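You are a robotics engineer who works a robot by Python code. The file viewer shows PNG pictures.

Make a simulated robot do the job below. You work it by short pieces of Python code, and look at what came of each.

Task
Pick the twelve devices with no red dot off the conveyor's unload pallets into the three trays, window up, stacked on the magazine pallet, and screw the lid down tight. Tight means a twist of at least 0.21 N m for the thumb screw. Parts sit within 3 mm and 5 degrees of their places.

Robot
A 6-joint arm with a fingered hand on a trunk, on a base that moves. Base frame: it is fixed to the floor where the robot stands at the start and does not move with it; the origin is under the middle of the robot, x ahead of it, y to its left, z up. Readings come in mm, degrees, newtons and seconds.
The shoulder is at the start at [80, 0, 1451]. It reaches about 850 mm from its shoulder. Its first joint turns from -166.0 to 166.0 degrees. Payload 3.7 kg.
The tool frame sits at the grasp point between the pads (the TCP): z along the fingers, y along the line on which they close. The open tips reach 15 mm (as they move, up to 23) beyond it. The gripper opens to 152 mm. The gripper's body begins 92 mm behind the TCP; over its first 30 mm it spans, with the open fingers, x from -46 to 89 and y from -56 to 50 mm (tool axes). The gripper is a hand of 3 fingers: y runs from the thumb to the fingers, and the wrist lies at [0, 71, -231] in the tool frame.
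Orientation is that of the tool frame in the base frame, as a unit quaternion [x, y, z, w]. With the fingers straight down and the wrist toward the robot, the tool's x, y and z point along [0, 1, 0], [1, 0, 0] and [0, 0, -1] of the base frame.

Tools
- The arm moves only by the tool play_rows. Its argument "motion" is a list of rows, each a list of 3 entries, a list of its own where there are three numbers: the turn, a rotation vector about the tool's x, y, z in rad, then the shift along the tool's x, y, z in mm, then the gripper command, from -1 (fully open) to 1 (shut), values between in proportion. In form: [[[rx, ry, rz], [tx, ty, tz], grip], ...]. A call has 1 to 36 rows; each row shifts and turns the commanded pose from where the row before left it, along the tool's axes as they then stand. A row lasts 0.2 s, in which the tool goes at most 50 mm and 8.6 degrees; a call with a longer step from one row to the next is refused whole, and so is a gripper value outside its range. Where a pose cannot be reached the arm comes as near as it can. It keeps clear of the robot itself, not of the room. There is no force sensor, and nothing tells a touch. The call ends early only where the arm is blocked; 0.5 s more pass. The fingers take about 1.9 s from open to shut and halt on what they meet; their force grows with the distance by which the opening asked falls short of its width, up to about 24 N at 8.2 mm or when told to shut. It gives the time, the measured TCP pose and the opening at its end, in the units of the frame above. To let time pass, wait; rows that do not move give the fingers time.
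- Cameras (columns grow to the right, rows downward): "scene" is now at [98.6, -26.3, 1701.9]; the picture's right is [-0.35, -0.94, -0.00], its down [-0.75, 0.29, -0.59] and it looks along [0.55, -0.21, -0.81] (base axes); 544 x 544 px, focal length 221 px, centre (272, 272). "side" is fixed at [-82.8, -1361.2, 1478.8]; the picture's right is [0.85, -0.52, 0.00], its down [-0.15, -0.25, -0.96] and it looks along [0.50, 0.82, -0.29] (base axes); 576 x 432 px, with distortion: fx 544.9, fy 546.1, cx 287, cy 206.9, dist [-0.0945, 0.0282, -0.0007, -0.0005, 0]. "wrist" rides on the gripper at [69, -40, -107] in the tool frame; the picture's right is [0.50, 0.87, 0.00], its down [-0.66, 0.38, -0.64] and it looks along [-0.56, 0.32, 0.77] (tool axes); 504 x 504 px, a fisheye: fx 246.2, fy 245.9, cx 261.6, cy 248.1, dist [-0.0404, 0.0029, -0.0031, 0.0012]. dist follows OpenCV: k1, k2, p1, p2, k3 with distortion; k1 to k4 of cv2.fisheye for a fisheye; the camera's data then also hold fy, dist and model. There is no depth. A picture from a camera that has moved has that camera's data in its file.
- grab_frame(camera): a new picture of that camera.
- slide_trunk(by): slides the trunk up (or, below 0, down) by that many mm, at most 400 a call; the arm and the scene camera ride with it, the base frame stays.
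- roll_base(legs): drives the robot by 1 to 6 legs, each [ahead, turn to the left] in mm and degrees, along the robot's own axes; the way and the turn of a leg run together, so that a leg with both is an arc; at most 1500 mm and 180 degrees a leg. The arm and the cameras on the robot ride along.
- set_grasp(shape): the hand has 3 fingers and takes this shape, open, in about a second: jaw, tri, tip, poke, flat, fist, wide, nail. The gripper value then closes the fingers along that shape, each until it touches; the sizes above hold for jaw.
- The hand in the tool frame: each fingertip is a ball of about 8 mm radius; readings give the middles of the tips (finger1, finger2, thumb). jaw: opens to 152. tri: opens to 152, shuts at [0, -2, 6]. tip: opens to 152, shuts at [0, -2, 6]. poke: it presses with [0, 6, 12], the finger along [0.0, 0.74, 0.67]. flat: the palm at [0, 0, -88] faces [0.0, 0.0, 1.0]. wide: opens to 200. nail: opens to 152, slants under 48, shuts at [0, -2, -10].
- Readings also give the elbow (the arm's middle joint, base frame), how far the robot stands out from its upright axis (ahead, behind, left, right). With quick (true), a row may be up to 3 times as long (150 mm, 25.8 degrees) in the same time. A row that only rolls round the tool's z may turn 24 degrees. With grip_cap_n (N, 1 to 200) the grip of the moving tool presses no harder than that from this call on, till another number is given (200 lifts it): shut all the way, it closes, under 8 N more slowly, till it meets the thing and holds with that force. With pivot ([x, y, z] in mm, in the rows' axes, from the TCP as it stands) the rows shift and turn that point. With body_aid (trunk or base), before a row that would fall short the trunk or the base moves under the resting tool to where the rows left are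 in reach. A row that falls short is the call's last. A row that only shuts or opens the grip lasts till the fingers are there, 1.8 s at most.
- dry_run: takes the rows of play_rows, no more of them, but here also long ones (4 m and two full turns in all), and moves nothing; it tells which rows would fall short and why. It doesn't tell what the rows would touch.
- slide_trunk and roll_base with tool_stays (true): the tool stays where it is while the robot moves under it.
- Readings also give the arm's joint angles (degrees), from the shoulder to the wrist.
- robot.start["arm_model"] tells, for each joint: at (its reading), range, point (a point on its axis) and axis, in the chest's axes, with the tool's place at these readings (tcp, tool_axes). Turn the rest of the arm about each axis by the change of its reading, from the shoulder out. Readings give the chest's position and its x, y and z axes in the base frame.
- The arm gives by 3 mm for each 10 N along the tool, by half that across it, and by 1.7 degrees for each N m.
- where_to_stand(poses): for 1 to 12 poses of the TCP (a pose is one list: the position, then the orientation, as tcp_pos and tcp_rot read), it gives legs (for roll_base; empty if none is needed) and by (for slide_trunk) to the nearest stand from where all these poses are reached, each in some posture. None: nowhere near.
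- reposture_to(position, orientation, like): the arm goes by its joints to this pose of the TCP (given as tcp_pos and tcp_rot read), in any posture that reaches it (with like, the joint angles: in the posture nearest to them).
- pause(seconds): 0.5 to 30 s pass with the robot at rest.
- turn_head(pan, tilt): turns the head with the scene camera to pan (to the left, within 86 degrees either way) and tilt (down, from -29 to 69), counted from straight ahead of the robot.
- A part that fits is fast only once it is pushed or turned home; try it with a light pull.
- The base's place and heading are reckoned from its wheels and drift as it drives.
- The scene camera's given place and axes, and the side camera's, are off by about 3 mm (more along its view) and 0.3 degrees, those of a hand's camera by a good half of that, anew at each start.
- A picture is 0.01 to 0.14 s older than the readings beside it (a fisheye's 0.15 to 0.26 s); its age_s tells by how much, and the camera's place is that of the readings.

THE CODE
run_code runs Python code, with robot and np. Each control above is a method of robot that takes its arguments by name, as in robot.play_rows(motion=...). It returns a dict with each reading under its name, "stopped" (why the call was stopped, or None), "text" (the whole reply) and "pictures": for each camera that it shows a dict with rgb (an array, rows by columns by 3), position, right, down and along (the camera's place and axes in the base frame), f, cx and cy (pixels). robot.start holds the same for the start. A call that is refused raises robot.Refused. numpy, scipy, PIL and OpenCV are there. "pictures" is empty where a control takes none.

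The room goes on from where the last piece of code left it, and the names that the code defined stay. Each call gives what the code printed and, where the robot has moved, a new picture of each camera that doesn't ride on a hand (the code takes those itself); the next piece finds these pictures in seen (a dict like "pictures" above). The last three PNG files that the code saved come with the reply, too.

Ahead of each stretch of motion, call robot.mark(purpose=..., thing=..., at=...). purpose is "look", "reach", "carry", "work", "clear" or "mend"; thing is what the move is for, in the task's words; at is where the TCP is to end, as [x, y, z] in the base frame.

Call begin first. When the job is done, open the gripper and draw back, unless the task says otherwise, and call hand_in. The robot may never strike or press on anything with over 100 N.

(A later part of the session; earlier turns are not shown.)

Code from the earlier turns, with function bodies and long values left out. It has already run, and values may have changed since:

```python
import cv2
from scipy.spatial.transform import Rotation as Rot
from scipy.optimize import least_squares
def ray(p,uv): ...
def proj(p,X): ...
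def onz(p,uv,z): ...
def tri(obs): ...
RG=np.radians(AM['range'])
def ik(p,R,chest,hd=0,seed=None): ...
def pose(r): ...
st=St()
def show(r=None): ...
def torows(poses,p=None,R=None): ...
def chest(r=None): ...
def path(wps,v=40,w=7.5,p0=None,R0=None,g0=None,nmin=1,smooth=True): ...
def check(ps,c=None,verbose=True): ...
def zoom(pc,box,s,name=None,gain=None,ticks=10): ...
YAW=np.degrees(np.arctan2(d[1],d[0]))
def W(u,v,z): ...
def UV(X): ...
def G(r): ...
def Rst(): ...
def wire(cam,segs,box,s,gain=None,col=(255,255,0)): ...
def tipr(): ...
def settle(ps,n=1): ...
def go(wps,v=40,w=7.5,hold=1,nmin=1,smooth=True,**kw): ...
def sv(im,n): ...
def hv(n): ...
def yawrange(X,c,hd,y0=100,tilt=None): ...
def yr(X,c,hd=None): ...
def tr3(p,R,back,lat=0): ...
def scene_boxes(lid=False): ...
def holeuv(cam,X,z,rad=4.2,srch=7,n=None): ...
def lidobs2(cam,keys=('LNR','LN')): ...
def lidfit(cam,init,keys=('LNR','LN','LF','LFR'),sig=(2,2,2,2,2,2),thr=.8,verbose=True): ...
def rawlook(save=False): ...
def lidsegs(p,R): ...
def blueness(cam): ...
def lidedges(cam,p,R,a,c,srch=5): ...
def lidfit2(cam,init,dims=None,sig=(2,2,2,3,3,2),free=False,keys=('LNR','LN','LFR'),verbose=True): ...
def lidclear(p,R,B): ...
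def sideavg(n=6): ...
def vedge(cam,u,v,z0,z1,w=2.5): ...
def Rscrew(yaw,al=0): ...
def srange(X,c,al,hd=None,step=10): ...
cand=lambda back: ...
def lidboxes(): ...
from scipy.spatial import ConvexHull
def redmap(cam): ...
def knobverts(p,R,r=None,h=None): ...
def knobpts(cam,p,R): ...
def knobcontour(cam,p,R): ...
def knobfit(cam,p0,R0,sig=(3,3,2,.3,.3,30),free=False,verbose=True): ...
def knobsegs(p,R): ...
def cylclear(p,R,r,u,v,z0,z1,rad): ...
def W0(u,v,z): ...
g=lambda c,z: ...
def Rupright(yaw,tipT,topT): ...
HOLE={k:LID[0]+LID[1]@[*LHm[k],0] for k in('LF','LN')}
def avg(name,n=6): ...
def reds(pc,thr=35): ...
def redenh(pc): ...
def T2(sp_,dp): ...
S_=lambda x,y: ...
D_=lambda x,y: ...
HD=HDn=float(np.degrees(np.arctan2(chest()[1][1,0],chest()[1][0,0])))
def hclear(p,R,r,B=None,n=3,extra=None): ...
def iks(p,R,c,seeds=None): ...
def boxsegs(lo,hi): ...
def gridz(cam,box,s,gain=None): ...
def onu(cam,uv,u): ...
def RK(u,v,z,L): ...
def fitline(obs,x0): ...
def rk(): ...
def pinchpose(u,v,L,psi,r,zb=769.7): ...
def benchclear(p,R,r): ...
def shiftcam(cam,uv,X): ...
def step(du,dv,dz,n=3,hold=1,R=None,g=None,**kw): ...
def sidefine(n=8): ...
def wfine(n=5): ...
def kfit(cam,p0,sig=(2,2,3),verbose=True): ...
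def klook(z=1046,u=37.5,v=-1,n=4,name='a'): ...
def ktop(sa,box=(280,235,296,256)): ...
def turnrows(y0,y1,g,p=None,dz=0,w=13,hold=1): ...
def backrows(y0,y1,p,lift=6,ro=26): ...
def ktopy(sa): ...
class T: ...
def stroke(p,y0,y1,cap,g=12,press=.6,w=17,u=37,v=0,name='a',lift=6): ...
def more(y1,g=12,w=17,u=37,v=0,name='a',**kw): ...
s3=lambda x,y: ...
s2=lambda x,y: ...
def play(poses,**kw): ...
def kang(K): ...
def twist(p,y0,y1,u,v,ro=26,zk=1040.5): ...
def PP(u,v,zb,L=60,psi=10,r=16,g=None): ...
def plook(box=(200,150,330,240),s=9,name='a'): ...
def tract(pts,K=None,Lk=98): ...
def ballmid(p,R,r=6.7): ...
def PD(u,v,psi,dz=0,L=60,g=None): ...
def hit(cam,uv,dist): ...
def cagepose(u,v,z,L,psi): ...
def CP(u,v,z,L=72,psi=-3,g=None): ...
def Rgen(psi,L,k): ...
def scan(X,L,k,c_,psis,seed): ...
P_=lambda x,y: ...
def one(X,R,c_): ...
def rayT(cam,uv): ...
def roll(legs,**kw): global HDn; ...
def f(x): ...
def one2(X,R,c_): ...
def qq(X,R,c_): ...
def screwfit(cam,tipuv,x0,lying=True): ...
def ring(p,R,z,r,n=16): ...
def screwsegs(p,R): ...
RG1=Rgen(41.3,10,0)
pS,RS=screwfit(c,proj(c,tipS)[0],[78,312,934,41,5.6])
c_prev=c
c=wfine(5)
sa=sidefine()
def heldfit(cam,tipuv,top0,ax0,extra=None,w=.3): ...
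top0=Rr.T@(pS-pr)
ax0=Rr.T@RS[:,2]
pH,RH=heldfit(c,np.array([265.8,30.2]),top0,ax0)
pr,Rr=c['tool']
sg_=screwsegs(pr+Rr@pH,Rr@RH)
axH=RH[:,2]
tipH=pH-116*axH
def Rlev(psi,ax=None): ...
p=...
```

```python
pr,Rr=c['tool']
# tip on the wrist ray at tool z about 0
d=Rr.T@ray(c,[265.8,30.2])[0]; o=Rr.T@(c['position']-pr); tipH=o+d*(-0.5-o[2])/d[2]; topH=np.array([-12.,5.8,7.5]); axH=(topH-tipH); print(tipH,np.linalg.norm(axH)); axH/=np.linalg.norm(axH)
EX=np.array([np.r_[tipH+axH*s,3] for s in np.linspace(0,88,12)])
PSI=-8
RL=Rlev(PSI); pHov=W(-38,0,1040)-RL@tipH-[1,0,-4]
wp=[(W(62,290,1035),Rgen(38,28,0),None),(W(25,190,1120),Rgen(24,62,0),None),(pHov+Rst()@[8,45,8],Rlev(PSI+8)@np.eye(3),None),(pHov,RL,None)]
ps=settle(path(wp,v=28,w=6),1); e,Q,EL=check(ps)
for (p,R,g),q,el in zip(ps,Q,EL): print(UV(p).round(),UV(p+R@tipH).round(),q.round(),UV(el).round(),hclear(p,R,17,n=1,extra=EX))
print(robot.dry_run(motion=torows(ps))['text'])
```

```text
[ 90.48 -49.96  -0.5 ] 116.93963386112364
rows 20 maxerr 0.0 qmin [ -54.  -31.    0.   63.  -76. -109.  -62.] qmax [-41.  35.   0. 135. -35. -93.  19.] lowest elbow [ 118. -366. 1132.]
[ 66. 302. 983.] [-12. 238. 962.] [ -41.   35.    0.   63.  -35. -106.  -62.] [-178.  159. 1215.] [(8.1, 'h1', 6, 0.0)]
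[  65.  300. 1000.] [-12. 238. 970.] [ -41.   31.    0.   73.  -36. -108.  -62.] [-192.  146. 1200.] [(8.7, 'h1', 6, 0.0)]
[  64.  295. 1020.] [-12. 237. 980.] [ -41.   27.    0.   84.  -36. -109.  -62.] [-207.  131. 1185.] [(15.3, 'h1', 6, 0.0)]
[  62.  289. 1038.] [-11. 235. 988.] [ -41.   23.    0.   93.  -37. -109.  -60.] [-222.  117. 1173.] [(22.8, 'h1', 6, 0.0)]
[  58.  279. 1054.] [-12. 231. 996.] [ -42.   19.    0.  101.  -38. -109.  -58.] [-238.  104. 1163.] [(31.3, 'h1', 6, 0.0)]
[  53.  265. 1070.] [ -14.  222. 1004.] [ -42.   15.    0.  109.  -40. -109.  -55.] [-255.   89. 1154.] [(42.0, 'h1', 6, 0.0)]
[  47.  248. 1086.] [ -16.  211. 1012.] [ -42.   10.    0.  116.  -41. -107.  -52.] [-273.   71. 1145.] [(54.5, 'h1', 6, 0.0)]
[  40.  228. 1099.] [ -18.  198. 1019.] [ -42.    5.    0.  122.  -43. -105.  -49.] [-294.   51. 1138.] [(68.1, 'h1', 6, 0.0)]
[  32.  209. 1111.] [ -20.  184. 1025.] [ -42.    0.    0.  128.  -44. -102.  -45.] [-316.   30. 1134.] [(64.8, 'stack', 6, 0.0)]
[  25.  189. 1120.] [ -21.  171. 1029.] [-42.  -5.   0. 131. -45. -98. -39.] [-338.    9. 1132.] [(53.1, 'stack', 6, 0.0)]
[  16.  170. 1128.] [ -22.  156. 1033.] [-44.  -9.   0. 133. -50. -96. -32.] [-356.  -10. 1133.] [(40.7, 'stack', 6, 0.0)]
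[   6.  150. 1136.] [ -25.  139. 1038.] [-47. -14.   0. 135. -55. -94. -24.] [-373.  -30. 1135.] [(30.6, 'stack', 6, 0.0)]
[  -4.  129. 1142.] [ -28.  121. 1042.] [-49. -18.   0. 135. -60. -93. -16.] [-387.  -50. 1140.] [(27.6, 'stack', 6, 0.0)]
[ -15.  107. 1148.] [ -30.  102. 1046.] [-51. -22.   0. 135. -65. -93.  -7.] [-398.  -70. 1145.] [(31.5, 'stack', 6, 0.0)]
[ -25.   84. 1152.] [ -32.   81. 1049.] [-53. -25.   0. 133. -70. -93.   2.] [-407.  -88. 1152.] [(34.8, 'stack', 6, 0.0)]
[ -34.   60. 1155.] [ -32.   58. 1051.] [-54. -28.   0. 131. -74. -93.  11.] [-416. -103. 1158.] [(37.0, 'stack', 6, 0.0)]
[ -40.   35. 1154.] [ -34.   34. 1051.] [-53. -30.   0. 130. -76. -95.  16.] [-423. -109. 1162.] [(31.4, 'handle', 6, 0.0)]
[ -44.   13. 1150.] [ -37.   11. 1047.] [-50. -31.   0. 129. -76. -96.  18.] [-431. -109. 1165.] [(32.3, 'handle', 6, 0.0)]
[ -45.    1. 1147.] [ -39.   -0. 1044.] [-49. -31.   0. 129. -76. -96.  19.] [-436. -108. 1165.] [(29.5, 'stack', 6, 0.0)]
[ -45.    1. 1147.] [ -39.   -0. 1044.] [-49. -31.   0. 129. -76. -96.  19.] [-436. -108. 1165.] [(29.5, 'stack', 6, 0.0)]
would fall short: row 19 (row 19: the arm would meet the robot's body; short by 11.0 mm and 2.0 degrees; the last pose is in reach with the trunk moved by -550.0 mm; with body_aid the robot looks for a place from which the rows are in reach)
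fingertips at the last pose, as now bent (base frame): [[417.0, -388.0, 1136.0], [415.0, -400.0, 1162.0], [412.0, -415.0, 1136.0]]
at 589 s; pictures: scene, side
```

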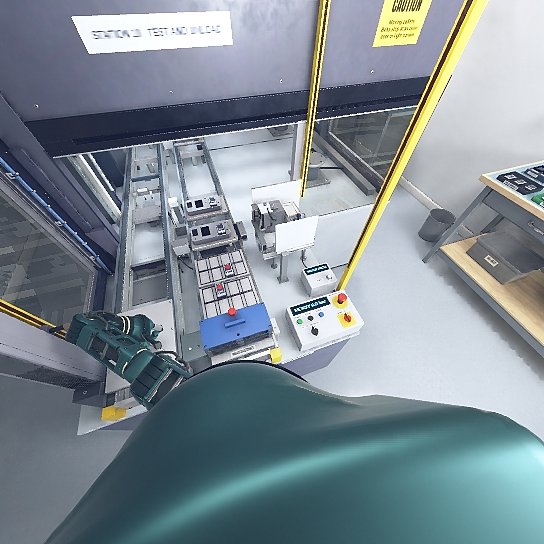

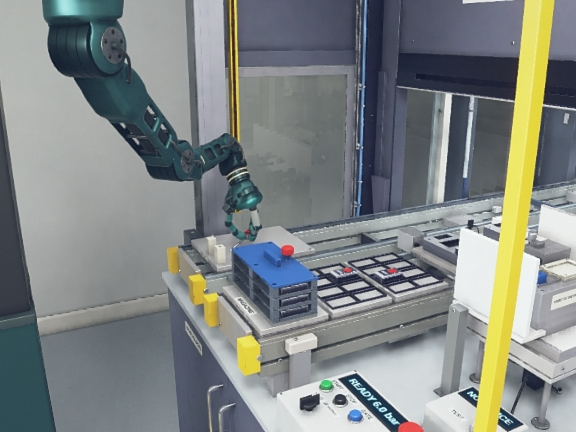

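```python
c0_,A0_=chest(); fw=np.array([np.cos(np.radians(HDn)),np.sin(np.radians(HDn)),0])
print(RG.shape,np.degrees(RG).round())
for back in (170,200,220,240,260):
  for tz in (1475,1430,1380):
    cc=c0_-back*fw; cc[2]=tz; q=np.radians([-30,35,0,70,-37,-100,-130]); out=[]
    for y in range(180,20,-15):
        q,e=ik(W(-38,0,1046),Rscrew(y),cc,HDn,q); d=np.degrees(q); out.append((y,int(d[3]),int(d[5]),int(d[6])) if e<.1 else (y,'x'))
    print(back,tz,out)
```

```text
(7, 2) [[-164.  164.]
 [ -66.  124.]
 [   0.    0.]
 [   2.  147.]
 [-164.  164.]
 [-115.   55.]
 [-172.  172.]]
170 1475 [(180, 'x'), (165, 98, -82, -164), (150, 96, -85, -150), (135, 92, -90, -136), (120, 88, -97, -123), (105, 82, -104, -110), (90, 76, -111, -98), (75, 'x'), (60, 'x'), (45, 'x'), (30, 'x')]
170 1430 [(180, 'x'), (165, 103, -90, -166), (150, 101, -93, -153), (135, 97, -97, -140), (120, 93, -103, -128), (105, 88, -110, -116), (90, 'x'), (75, 'x'), (60, 'x'), (45, 'x'), (30, 'x')]
170 1380 [(180, 'x'), (165, 107, -99, -168), (150, 105, -101, -156), (135, 101, -105, -145), (120, 97, -110, -133), (105, 'x'), (90, 'x'), (75, 'x'), (60, 'x'), (45, 'x'), (30, 'x')]
200 1475 [(180, 'x'), (165, 90, -78, -164), (150, 87, -82, -149), (135, 84, -87, -134), (120, 79, -93, -121), (105, 73, -100, -107), (90, 66, -107, -94), (75, 58, -113, -80), (60, 'x'), (45, 'x'), (30, 'x')]
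200 1430 [(180, 'x'), (165, 95, -86, -165), (150, 93, -89, -152), (135, 89, -94, -138), (120, 84, -100, -125), (105, 78, -106, -113), (90, 72, -113, -100), (75, 'x'), (60, 'x'), (45, 'x'), (30, 'x')]
200 1380 [(180, 'x'), (165, 99, -95, -167), (150, 97, -97, -155), (135, 93, -101, -143), (120, 88, -106, -131), (105, 83, -112, -119), (90, 'x'), (75, 'x'), (60, 'x'), (45, 'x'), (30, 'x')]
220 1475 [(180, 'x'), (165, 84, -76, -163), (150, 81, -79, -148), (135, 77, -84, -133), (120, 72, -91, -119), (105, 65, -97, -105), (90, 57, -104, -91), (75, 47, -109, -77), (60, 35, -112, -61), (45, 'x'), (30, 'x')]
220 1430 [(180, 'x'), (165, 89, -84, -165), (150, 87, -87, -151), (135, 83, -91, -137), (120, 77, -97, -124), (105, 71, -103, -111), (90, 64, -110, -97), (75, 'x'), (60, 'x'), (45, 'x'), (30, 4, -113, -28)]
220 1380 [(180, 'x'), (165, 93, -92, -166), (150, 91, -94, -154), (135, 87, -98, -141), (120, 82, -103, -129), (105, 76, -109, -116), (90, 'x'), (75, 'x'), (60, 'x'), (45, 'x'), (30, 'x')]
240 1475 [(180, 'x'), (165, 78, -73, -163), (150, 75, -76, -147), (135, 70, -81, -131), (120, 64, -87, -117), (105, 56, -94, -103), (90, 46, -99, -88), (75, 31, -102, -71), (60, 'x'), (45, 'x'), (30, 'x')]
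240 1430 [(180, 'x'), (165, 83, -81, -164), (150, 80, -84, -150), (135, 76, -88, -135), (120, 70, -94, -122), (105, 63, -100, -108), (90, 54, -106, -94), (75, 43, -111, -79), (60, 28, -113, -61), (45, 'x'), (30, 'x')]
240 1380 [(180, 'x'), (165, 87, -89, -166), (150, 85, -91, -153), (135, 81, -95, -139), (120, 75, -100, -127), (105, 68, -106, -113), (90, 60, -112, -100), (75, 'x'), (60, 'x'), (45, 2, -111, -43), (30, 'x')]
260 1475 [(180, 'x'), (165, 70, -70, -162), (150, 67, -73, -145), (135, 62, -78, -130), (120, 55, -84, -114), (105, 45, -89, -99), (90, 29, -92, -82), (75, 'x'), (60, 'x'), (45, 'x'), (30, 'x')]
260 1430 [(180, 'x'), (165, 76, -78, -164), (150, 73, -81, -148), (135, 69, -85, -134), (120, 62, -90, -119), (105, 53, -96, -105), (90, 42, -101, -90), (75, 22, -102, -71), (60, 'x'), (45, 'x'), (30, 'x')]
260 1380 [(180, 'x'), (165, 81, -86, -165), (150, 78, -88, -151), (135, 73, -92, -138), (120, 67, -97, -124), (105, 59, -102, -110), (90, 49, -108, -96), (75, 36, -112, -80), (60, 'x'), (45, 'x'), (30, 'x')]
at 589 s; pictures: none, as the robot has not moved
```

```python
wp=[(W(66,297,1020),Rgen(39,24,0),None),(W(60,285,1085),Rgen(32,62,0),None)]
ps=settle(path(wp,v=22,w=6),1); e,Q,EL=check(ps); print(min(hclear(p,R,17,n=1,extra=EX)[0] for p,R,g in ps), Q[-1].round())
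cB=c0_-220*fw
q=np.radians(Q[-1])
for b in range(0,221,44):
    q,e=ik(ps[-1][0],ps[-1][1],c0_-b*fw,HDn,q); print(b,round(e,1),np.degrees(q).round())
dr=robot.dry_run(motion=torows(ps))['text']; print(dr)
assert 'would fall short' not in dr
play(ps); show(); tipr()
c=wfine(4); sv(np.hstack([zoom(c_prev,(190,0,340,300),3),zoom(c,(190,0,340,300),3)]),'a')
```

```text
rows 12 maxerr 0.0 qmin [ -46.    5.    0.   63.  -43. -109.  -62.] qmax [-41.  35.   0. 112. -35. -89. -35.] lowest elbow [ 161. -326. 1138.]
(8.7, 'h1', 6, 0.0) [-46.   5.   0. 112. -43. -89. -35.]
0 0.0 [-46.   5.   0. 112. -43. -89. -35.]
44 0.0 [-41.  10.   0. 105. -40. -84. -37.]
88 0.0 [-37.  15.   0.  97. -38. -80. -39.]
132 0.0 [-33.  21.   0.  88. -37. -75. -40.]
176 0.0 [-30.  28.   0.  77. -36. -70. -39.]
220 0.0 [-27.  36.   0.  63. -36. -63. -38.]
every row is in reach
fingertips at the last pose, as now bent (base frame): [[535.0, -116.0, 1073.0], [554.0, -121.0, 1095.0], [548.0, -140.0, 1072.0]]
t 591.6 tcp [ 543.  -126.3 1080.5] yaw 101.7 z [ 0.79  0.4  -0.47] err [ 4.14  0.29 -4.5 ] [-0.32  0.11  0.06] gap 26.6 stop None
  q [-45.9, 5.2, 0.0, 110.7, -42.8, -87.8, -34.7] chest [34.5, -364.3, 1475.0] tips [[12.4, 8.3, 2.8], [-16.4, 9.8, 5.5], [0.4, -16.3, 4.0]]
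   t 591.6 gap 26.6 r [14.92 19.1  16.3 ] z [2.8 5.5 4. ]
w258
at 592 s; pictures: scene, side, a.png
```

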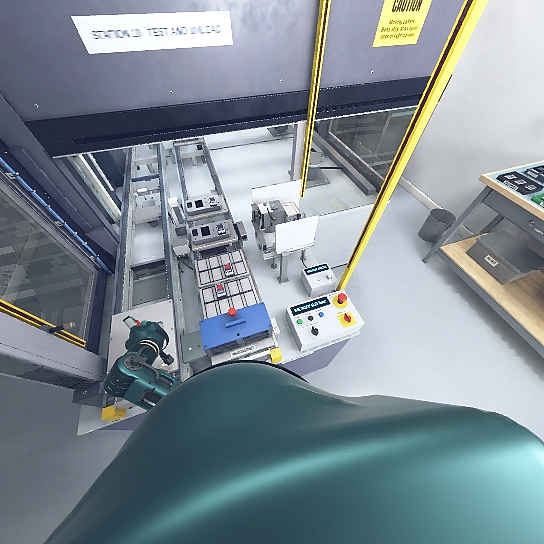

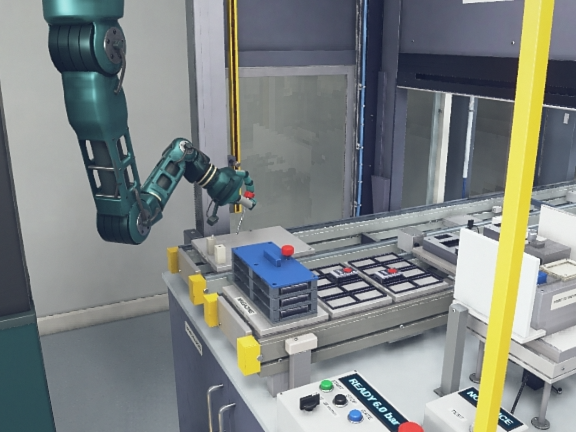

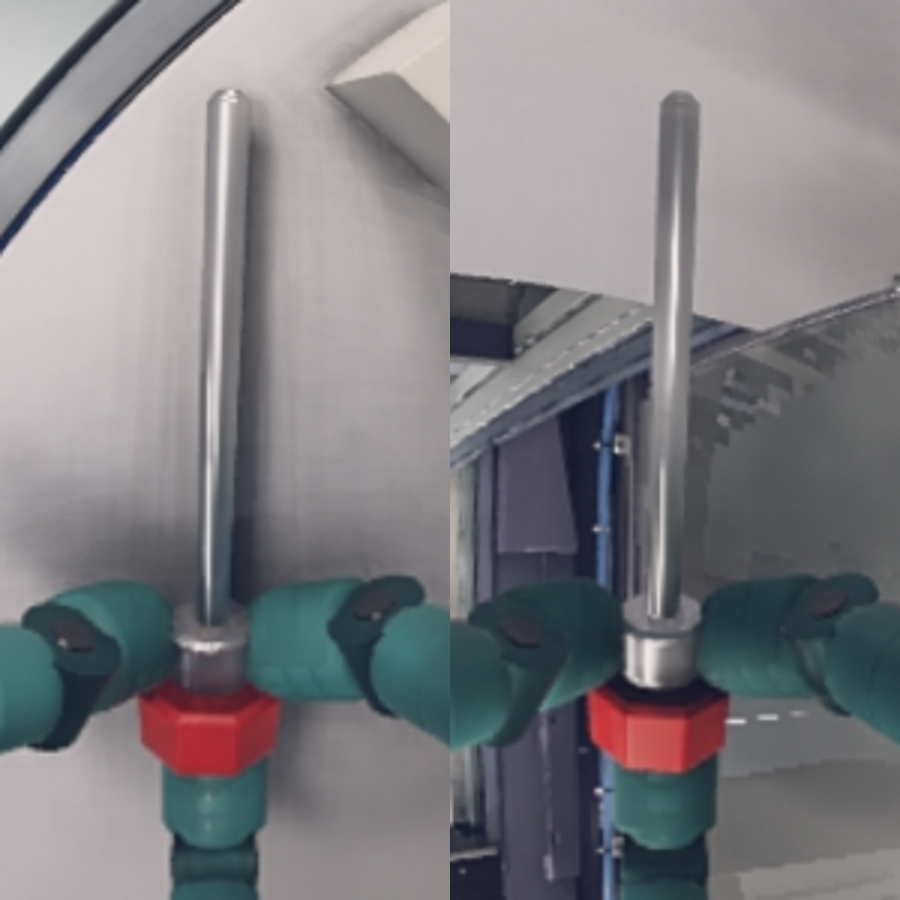

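```python
r=roll([[-220,0]],tool_stays=True); print(r['text'][:600]); tipr()
pr,Rr=pose(st.r); print(UV(pr),UV(chest()[0]),HDn)
c=wfine(4); sv(np.hstack([zoom(c_prev,(190,0,340,300),3),zoom(c,(190,0,340,300),3)]),'a')
sa=sidefine(); sv(wire(sa,[(pr+Rr@tipH,pr+Rr@topH)],np.array([200,170,300,260]),10),'b')
```

```text
t 597.2 tcp [ 538.6 -122.9 1080.9] yaw 101.8 z [ 0.79  0.4  -0.47] err [-0.26  3.69 -4.1 ] [-0.28  0.08  0.21] gap 26.9 stop None
  q [-27.3, 36.6, 0.0, 60.9, -36.8, -62.3, -36.8] chest [-188.8, -351.8, 1475.7] tips [[12.4, 8.3, 2.8], [-15.7, 9.3, 4.2], [0.4, -16.3, 4.0]]
time_s: 597.2
tcp_pos: [538.6, -122.9, 1080.9]
tcp_rot: [0.021, 0.858, 0.244, 0.452]
finger_gap: 26.9
shape: jaw
fingertips: [[12.4, 8.3, 2.8], [-15.7, 9.3, 4.2], [0.4, -16.3, 4.0]]
joint angles: [-27.3, 36.6, 0.0, 60.9, -36.8, -62.3, -36.8]
elbow: [103.6, -262.2, 1221.5]
trunk travel left (down, up): [-835.0, 5.0]
robot x, y, heading: [-187.8, -351.6, -3.6]
stands out: [736.0, 268.0, 304.0, 304.0]
chest position: [-188.8, -351.8, 1475.7]
chest axes: [[0.9984, -0.0568, -0.0001], [0.0568, 0.9984, -0.0001], [0.0001, 0.0001, 1.0]]
head pan, tilt: [-20.7, 53.8]
   t 597.2 gap 26.9 r [14.92 18.25 16.3 ] z [2.8 4.2 4. ]
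[  59.41  288.65 1080.9 ] [-644.59   -4.44 1475.7 ] -3.2561057963658318
w259
at 597 s; pictures: scene, side, a.png, b.png
```

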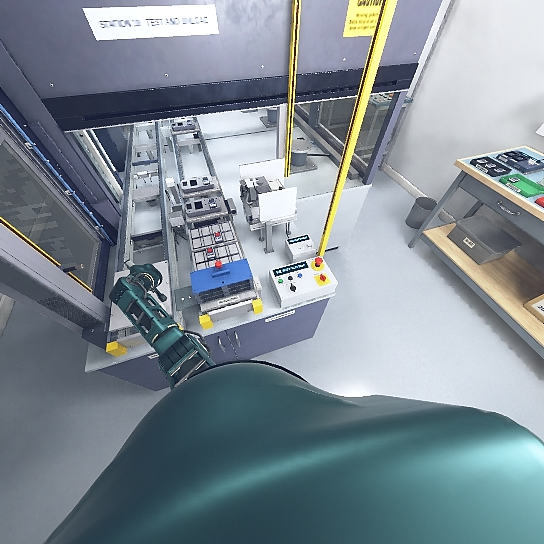

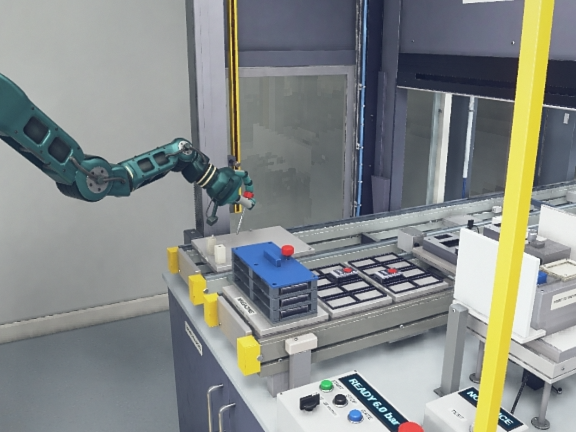

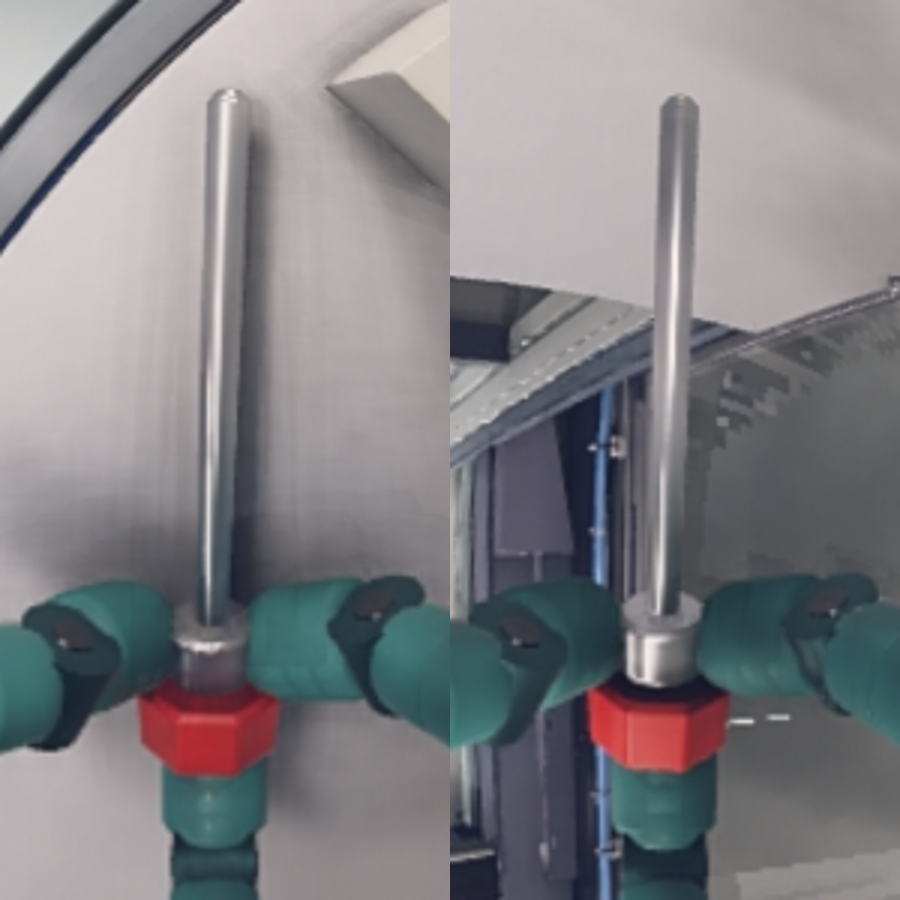

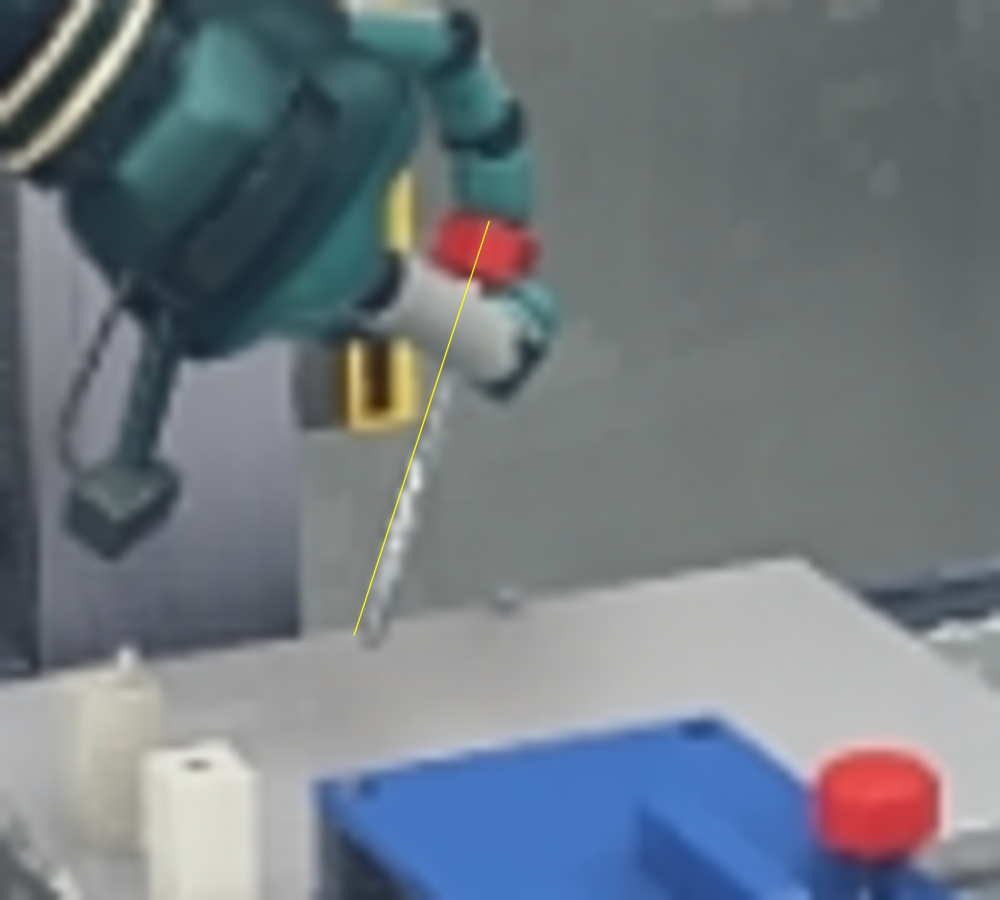

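```python
d=Rr.T@ray(c,[266.,31.8])[0]; o=Rr.T@(c['position']-pr); tipH=o+d*(2-o[2])/d[2]; topH=np.array([-11.5,5.8,8.]); axH=(topH-tipH); print(tipH,np.linalg.norm(axH)); axH/=np.linalg.norm(axH)
EX=np.array([np.r_[tipH+axH*s,3] for s in np.linspace(0,88,12)])
PSI=-8
RL=Rlev(PSI); pHov=W(-38,0,1032)-RL@tipH-[1,1,-4]
wp=[(W(25,190,1140),Rgen(20,78,0),None),(pHov+Rst()@[6,55,14],Rlev(PSI+6),None),(pHov,RL,None)]
ps=settle(path(wp,v=30,w=6),1); e,Q,EL=check(ps)
for (p,R,g),q,el in zip(ps,Q,EL): print(UV(p).round(),UV(p+R@tipH).round(),q.round(),UV(el).round(),hclear(p,R,17,n=1,extra=EX))
dr=robot.dry_run(motion=torows(ps+[(pHov-[0,0,z],RL,st.g) for z in (30,60,90,105)]))['text']; print(dr)
```

```text
[ 90.3  -49.72   2.  ] 116.11119186131674
rows 13 maxerr 0.0 qmin [-27.   2.   0.  66. -67. -68. -37.] qmax [-16.  34.   0. 102. -37. -64.   3.] lowest elbow [ -61. -345. 1136.]
[  57.  275. 1093.] [  18.  254. 1000.] [-27.  34.   0.  66. -37. -64. -37.] [-371.  104. 1213.] [(48.0, 'h1', 6, 0.0)]
[  50.  255. 1108.] [  16.  238. 1013.] [-26.  30.   0.  74. -38. -65. -35.] [-386.   93. 1199.] [(56.1, 'h1', 6, 0.0)]
[  41.  230. 1125.] [  12.  218. 1027.] [-25.  26.   0.  82. -40. -66. -33.] [-405.   80. 1184.] [(70.7, 'h1', 6, 0.0)]
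[  31.  204. 1137.] [   8.  197. 1036.] [-24.  21.   0.  88. -42. -66. -30.] [-423.   68. 1171.] [(64.1, 'stack', 3, 0.0)]
[  19.  177. 1142.] [   3.  173. 1040.] [-24.  18.   0.  93. -46. -65. -25.] [-442.   57. 1161.] [(57.9, 'stack', 3, 0.0)]
[   4.  150. 1146.] [  -7.  148. 1044.] [-24.  14.   0.  96. -50. -66. -20.] [-461.   48. 1153.] [(40.7, 'stack', 6, 0.0)]
[ -12.  122. 1149.] [ -18.  121. 1046.] [-23.  10.   0.  99. -55. -67. -14.] [-479.   39. 1146.] [(32.1, 'stack', 6, 0.0)]
[ -27.   94. 1152.] [ -27.   93. 1049.] [-23.   7.   0. 101. -60. -68.  -8.] [-496.   30. 1141.] [(34.0, 'stack', 6, 0.0)]
[ -38.   66. 1153.] [ -32.   65. 1050.] [-22.   5.   0. 102. -64. -68.  -2.] [-508.   24. 1138.] [(35.3, 'stack', 6, 0.0)]
[ -43.   37. 1150.] [ -36.   36. 1048.] [-20.   3.   0. 102. -66. -68.   0.] [-514.   19. 1137.] [(31.5, 'handle', 6, 0.0)]
[ -46.   13. 1143.] [ -38.   11. 1040.] [-17.   3.   0. 101. -66. -68.   2.] [-517.   15. 1136.] [(25.8, 'stack', 6, 0.0)]
[ -46.    0. 1139.] [ -39.   -1. 1036.] [-16.   2.   0. 101. -67. -67.   3.] [-518.   14. 1136.] [(21.5, 'stack', 6, 0.0)]
[ -46.    0. 1139.] [ -39.   -1. 1036.] [-16.   2.   0. 101. -67. -67.   3.] [-518.   14. 1136.] [(21.5, 'stack', 6, 0.0)]
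every row is in reach
fingertips at the last pose, as now bent (base frame): [[415.0, -386.0, 1024.0], [412.0, -398.0, 1050.0], [410.0, -413.0, 1023.0]]
at 597 s; pictures: scene, side
```

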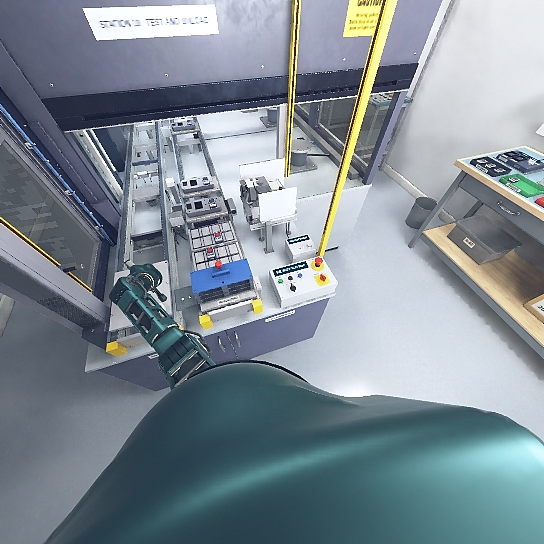

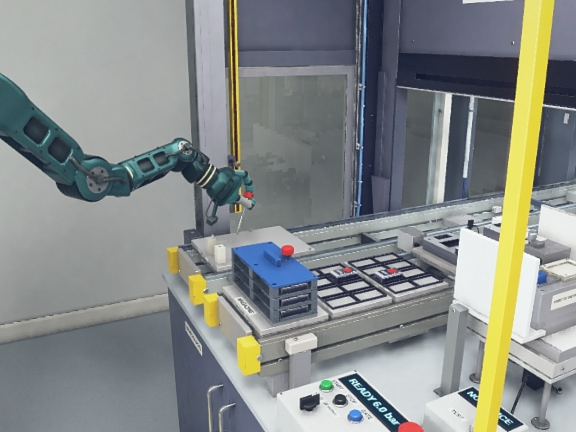

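```python
play(ps); show(); tipr()
c=wfine(5); sa=sidefine(10); pr,Rr=c['tool']
sv(zoom(c,(0,0,504,504),2),'a'); sv(wire(sa,[(pr+Rr@tipH,pr+Rr@topH)],np.array([205,185,305,285]),10),'b'); sv(gridz(c,(225,0,305,100),10),'c')
```

```text
t 600.3 tcp [ 408.3 -398.6 1136.4] yaw 78.5 z [ 0.97 -0.22  0.05] err [ 0.59  2.02 -2.44] [-0.22  0.32  0.13] gap 26.9 stop None
  q [-16.0, 2.4, 0.0, 100.2, -67.0, -67.2, 2.9] chest [-188.8, -351.8, 1475.7] tips [[12.4, 8.3, 2.8], [-15.7, 9.3, 4.2], [0.4, -16.3, 4.0]]
   t 600.3 gap 26.9 r [14.92 18.25 16.3 ] z [2.8 4.2 4. ]
w260
at 600 s; pictures: scene, side, a.png, b.png, c.png
```

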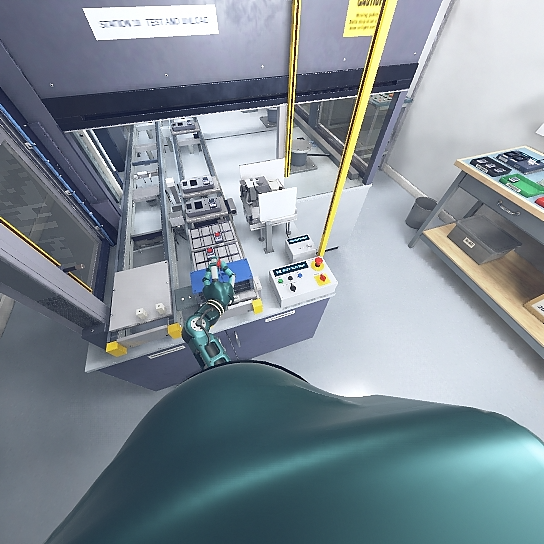

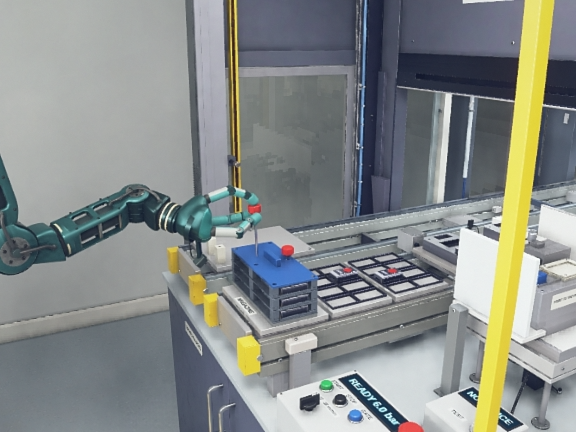

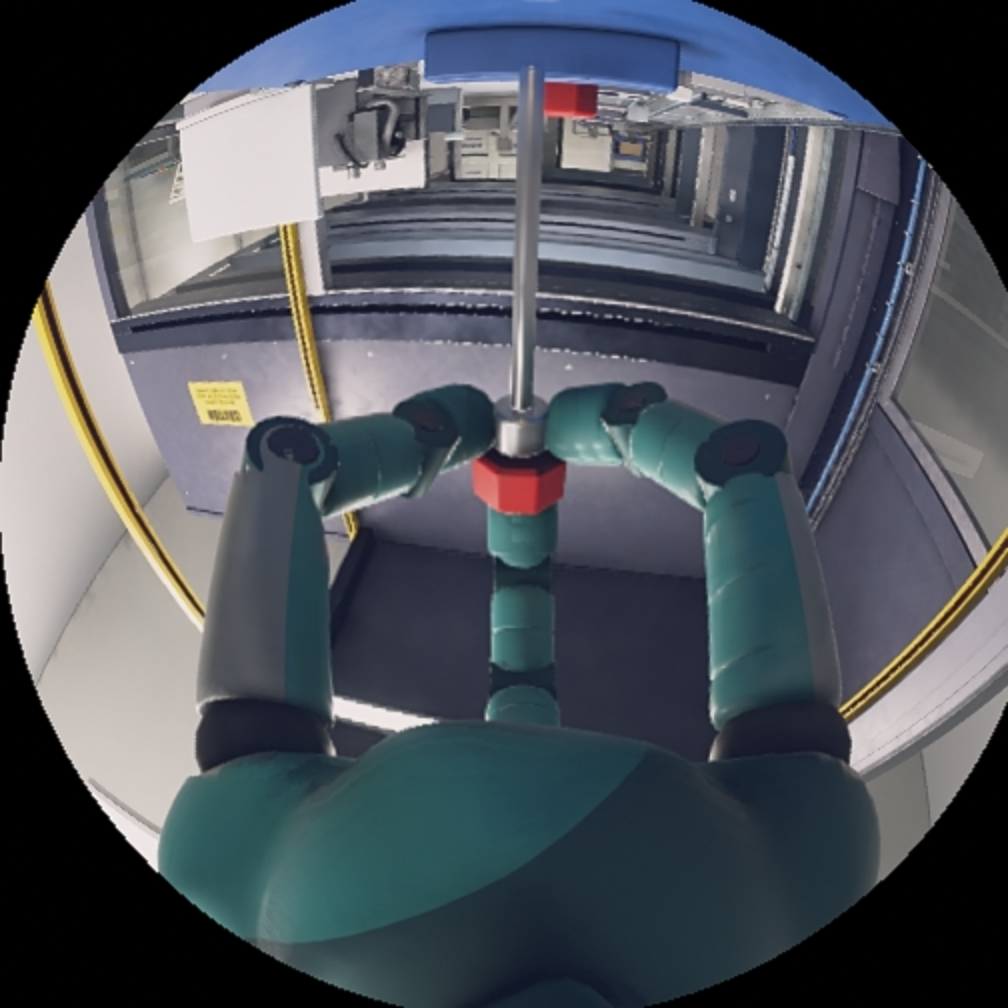

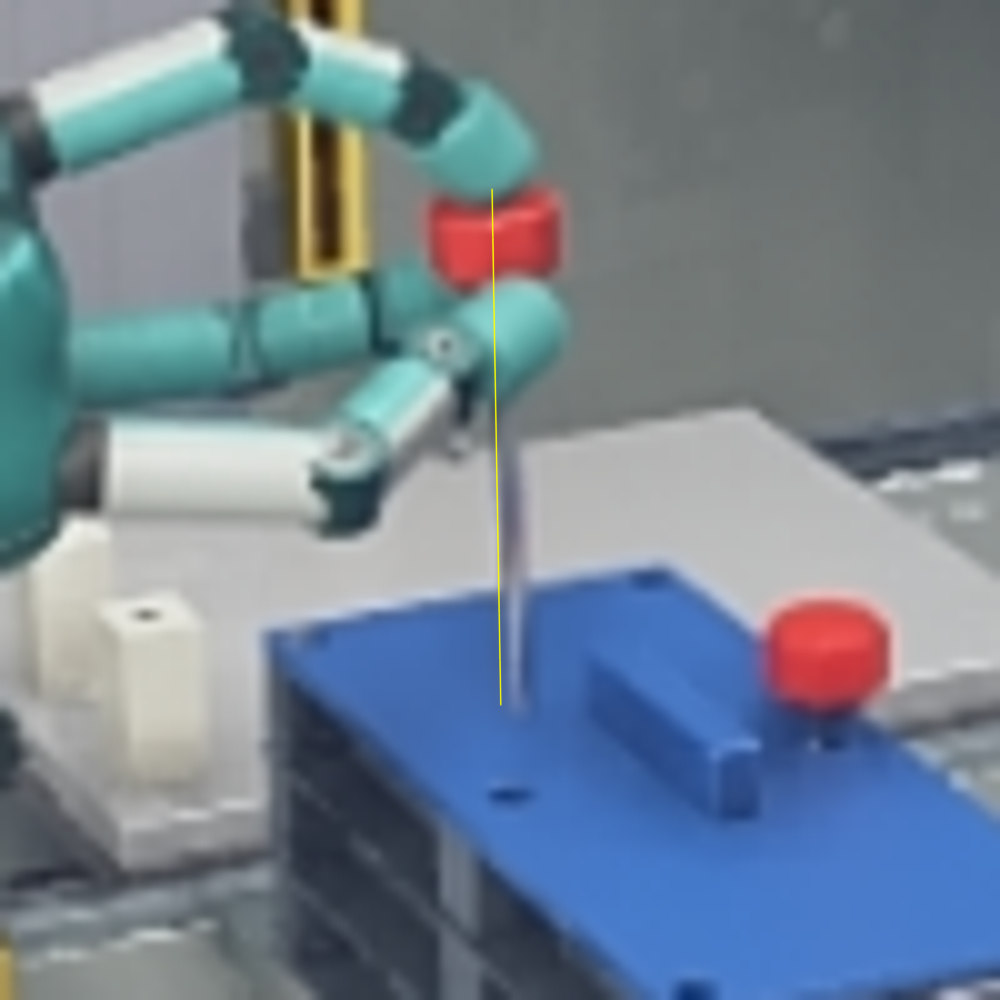

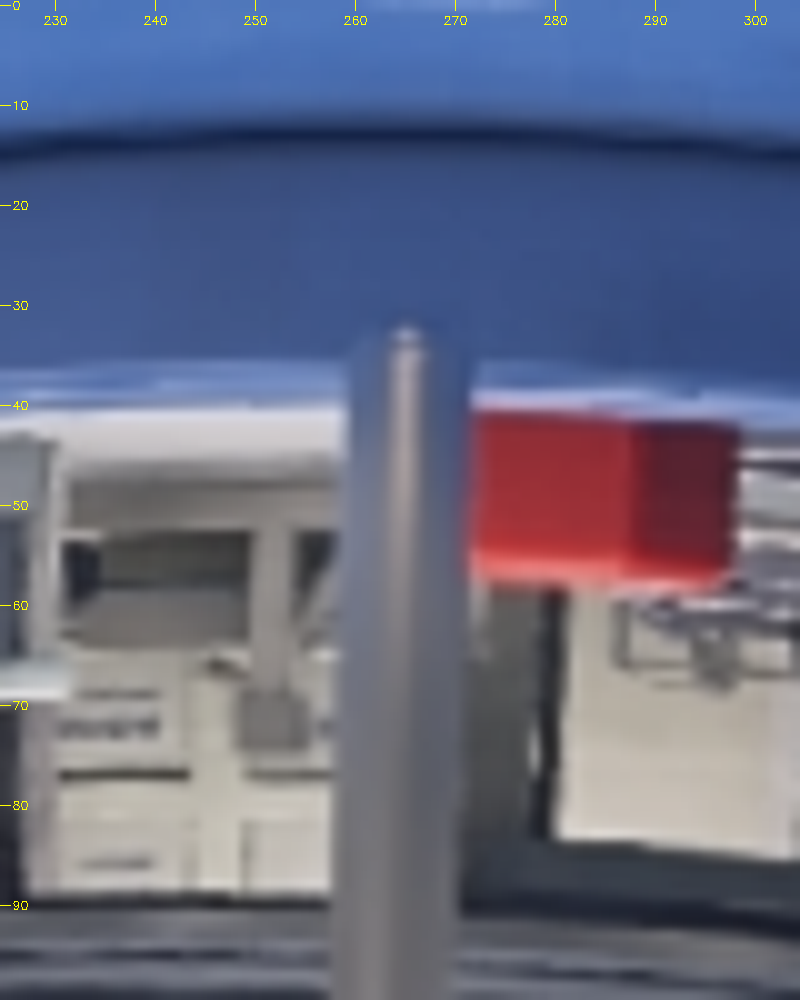

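```python
sv(gridz(c,(200,0,350,50),8),'a'); sv(gridz(sa,(243,196,268,270),14),'b')
print(UV(c['position']), UV(onz(c,[270.5,0],1011.3)))
print('model tip',UV(pr+Rr@tipH),'top',UV(pr+Rr@topH),proj(c,[pr+Rr@tipH,W(-38,0,1011.3),W(-33.6,0,1011.3),W(-6,35,1011.3),W(-6,-35,1011.3),W(-6,35,1030),W(-6,-35,1030),W(37,-1,1040)]))
print(proj(sa,[pr+Rr@tipH,pr+Rr@topH,W(-38,0,1011.3),W(37,-1,1040)]))
print(HOLE)
```

```text
[-149.     14.52 1051.97] [[ -23.48    0.07 1011.3 ]]
model tip [ -39.02    0.55 1033.53] top [ -38.42    1.05 1149.64] [[266.    31.8 ]
 [266.63  -8.03]
 [267.85  -5.42]
 [339.58  14.86]
 [210.63  11.26]
 [338.04  42.13]
 [209.93  37.45]
 [276.63  54.91]]
[[254.58 255.02]
 [253.71 203.4 ]
 [255.32 264.54]
 [286.37 246.73]]
{'LF': array([ 491.  , -408.91, 1011.3 ]), 'LN': array([ 414.96, -401.54, 1011.3 ])}
at 600 s; pictures: a.png, b.png
```

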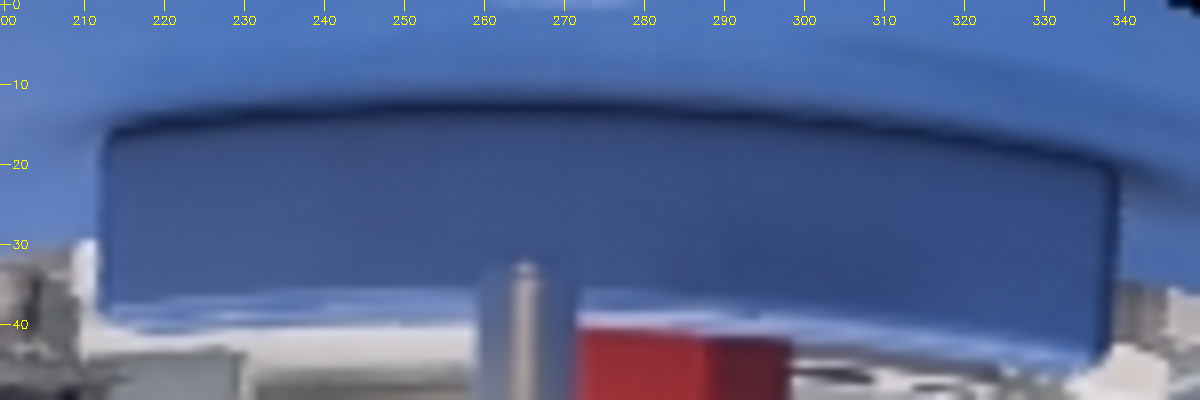

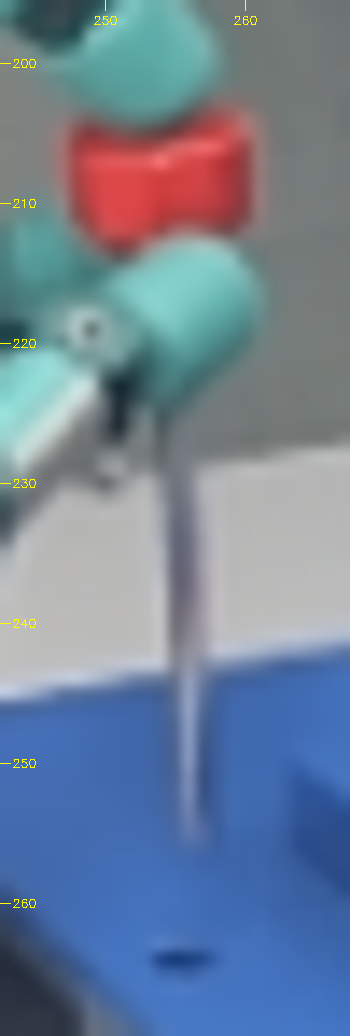

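```python
def hfit(c,pts):
    f=lambda x:np.r_[(proj(c,[W(x[0],x[1]-35,x[2]),W(x[0],x[1]+35,x[2])])-np.array(pts)).ravel()]
    r=least_squares(f,[-6,0,1011]); print('handle foot',r.x.round(2),r.fun.round(2)); return r.x
hx=hfit(c,[[212.6,15.8],[339,20.3]])
print('far rim',UV(onz(c,[270,0],hx[2])))
H=W(hx[0]-32,hx[1],hx[2])
sb=shiftcam(sa,[255.5,264.0],H)
Xt,e_=tri([(c,[265.2,31.8]),(sb,[256.3,256.2])]); print('tip',UV(Xt),e_, Rr.T@(Xt-pr))
Xk,e_=tri([(c,[259.6,240]),(sb,[254.0,207.6])]); print('knob',UV(Xk),e_, Rr.T@(Xk-pr))
a=Xk-Xt; print(np.linalg.norm(a),np.degrees(Rst().T@a/np.linalg.norm(a)))
sv(gridz(c,(230,190,290,265),12),'a')
```

```text
handle foot [  -2.98    0.27 1014.25] [ 0.03  0.25  0.04 -0.23]
far rim [[ -32.58    0.9  1014.25]]
tip [ -33.08   -0.56 1032.51] [array([-0. , -0.1]), array([ 0., -0.])] [ 91.31 -50.6    7.98]
knob [ -38.12   -0.18 1145.07] [array([-1.7, -4.4]), array([-0.9, -1. ])] [-8.02  2.59  8.26]
112.67763766263477 [-2.56  0.2  57.24]
at 600 s; pictures: a.png
```

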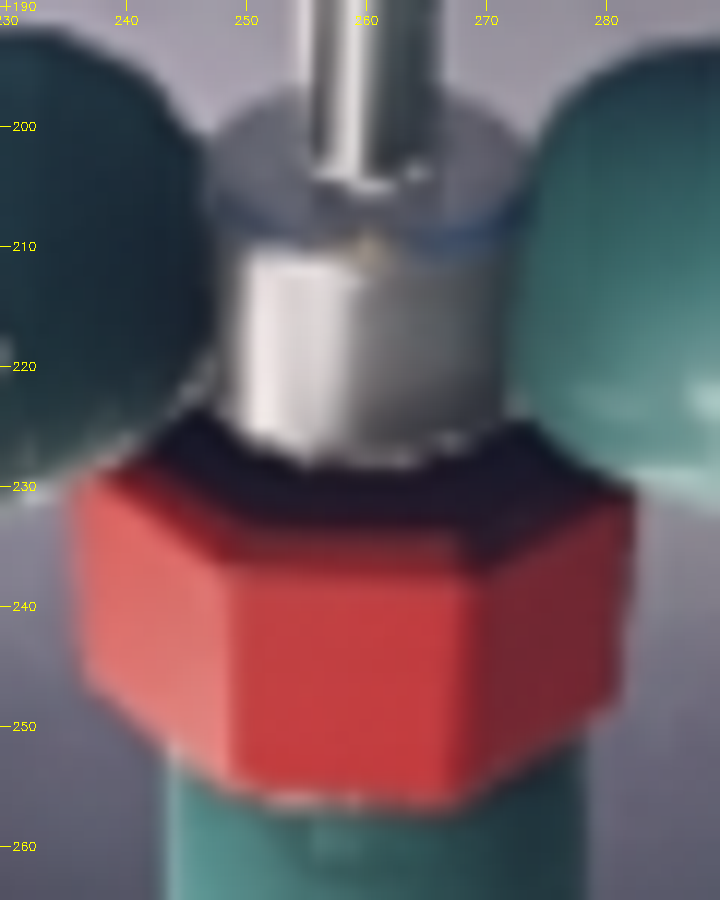

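```python
Xk,e_=tri([(c,[259.5,231]),(sb,[254.0,207.8])]); print('knob',UV(Xk),e_)
a=Xk-Xt; a/=np.linalg.norm(a); print(np.degrees(Rst().T@a))
tipH=Rr.T@(Xt-pr); axH=Rr.T@a; topH=tipH+116*axH
w=np.cross(a,[0,0,1]); dR=Rot.from_rotvec(w).as_matrix()
Htar=H+Rst()@[0,.3,0]
Rn=dR@st.R; pn=st.p+(Htar+[0,0,6]-(pr+dR@Rr@tipH))
print(UV(pn)-UV(st.p))
go([(pn,Rn,None)],v=6,nmin=3); tipr()
c=wfine(5); sa=sidefine(10); pr,Rr=c['tool']
sv(gridz(c,(200,0,350,70),8),'a'); sv(gridz(sa,(243,200,268,272),14),'b')
```

```text
knob [ -36.18    0.27 1142.5 ] [array([-0.3, -0.7]), array([-0.2, -0.2])]
[-1.61  0.44 57.27]
[  1.03   0.34 -11.92]
rows 5 maxerr 0.0 qmin [-16.   2.   0.  99. -67. -67.   3.] qmax [-16.   3.   0. 100. -66. -67.   3.] lowest elbow [ -61. -345. 1136.]
t 601.8 tcp [ 410.3 -398.2 1124.5] yaw 77.7 z [ 0.97 -0.23  0.03] err [ 1.54  2.18 -2.42] [-0.33 -0.16 -0.07] gap 27.3 stop None
  q [-16.2, 2.6, 0.0, 98.6, -66.3, -67.4, 3.3] chest [-188.8, -352.0, 1475.7] tips [[12.4, 8.3, 2.8], [-15.7, 9.3, 4.2], [0.4, -16.3, 4.0]]
   t 601.8 gap 27.3 r [14.92 18.25 16.3 ] z [2.8 4.2 4. ]
w261
at 602 s; pictures: scene, side, a.png, b.png
```

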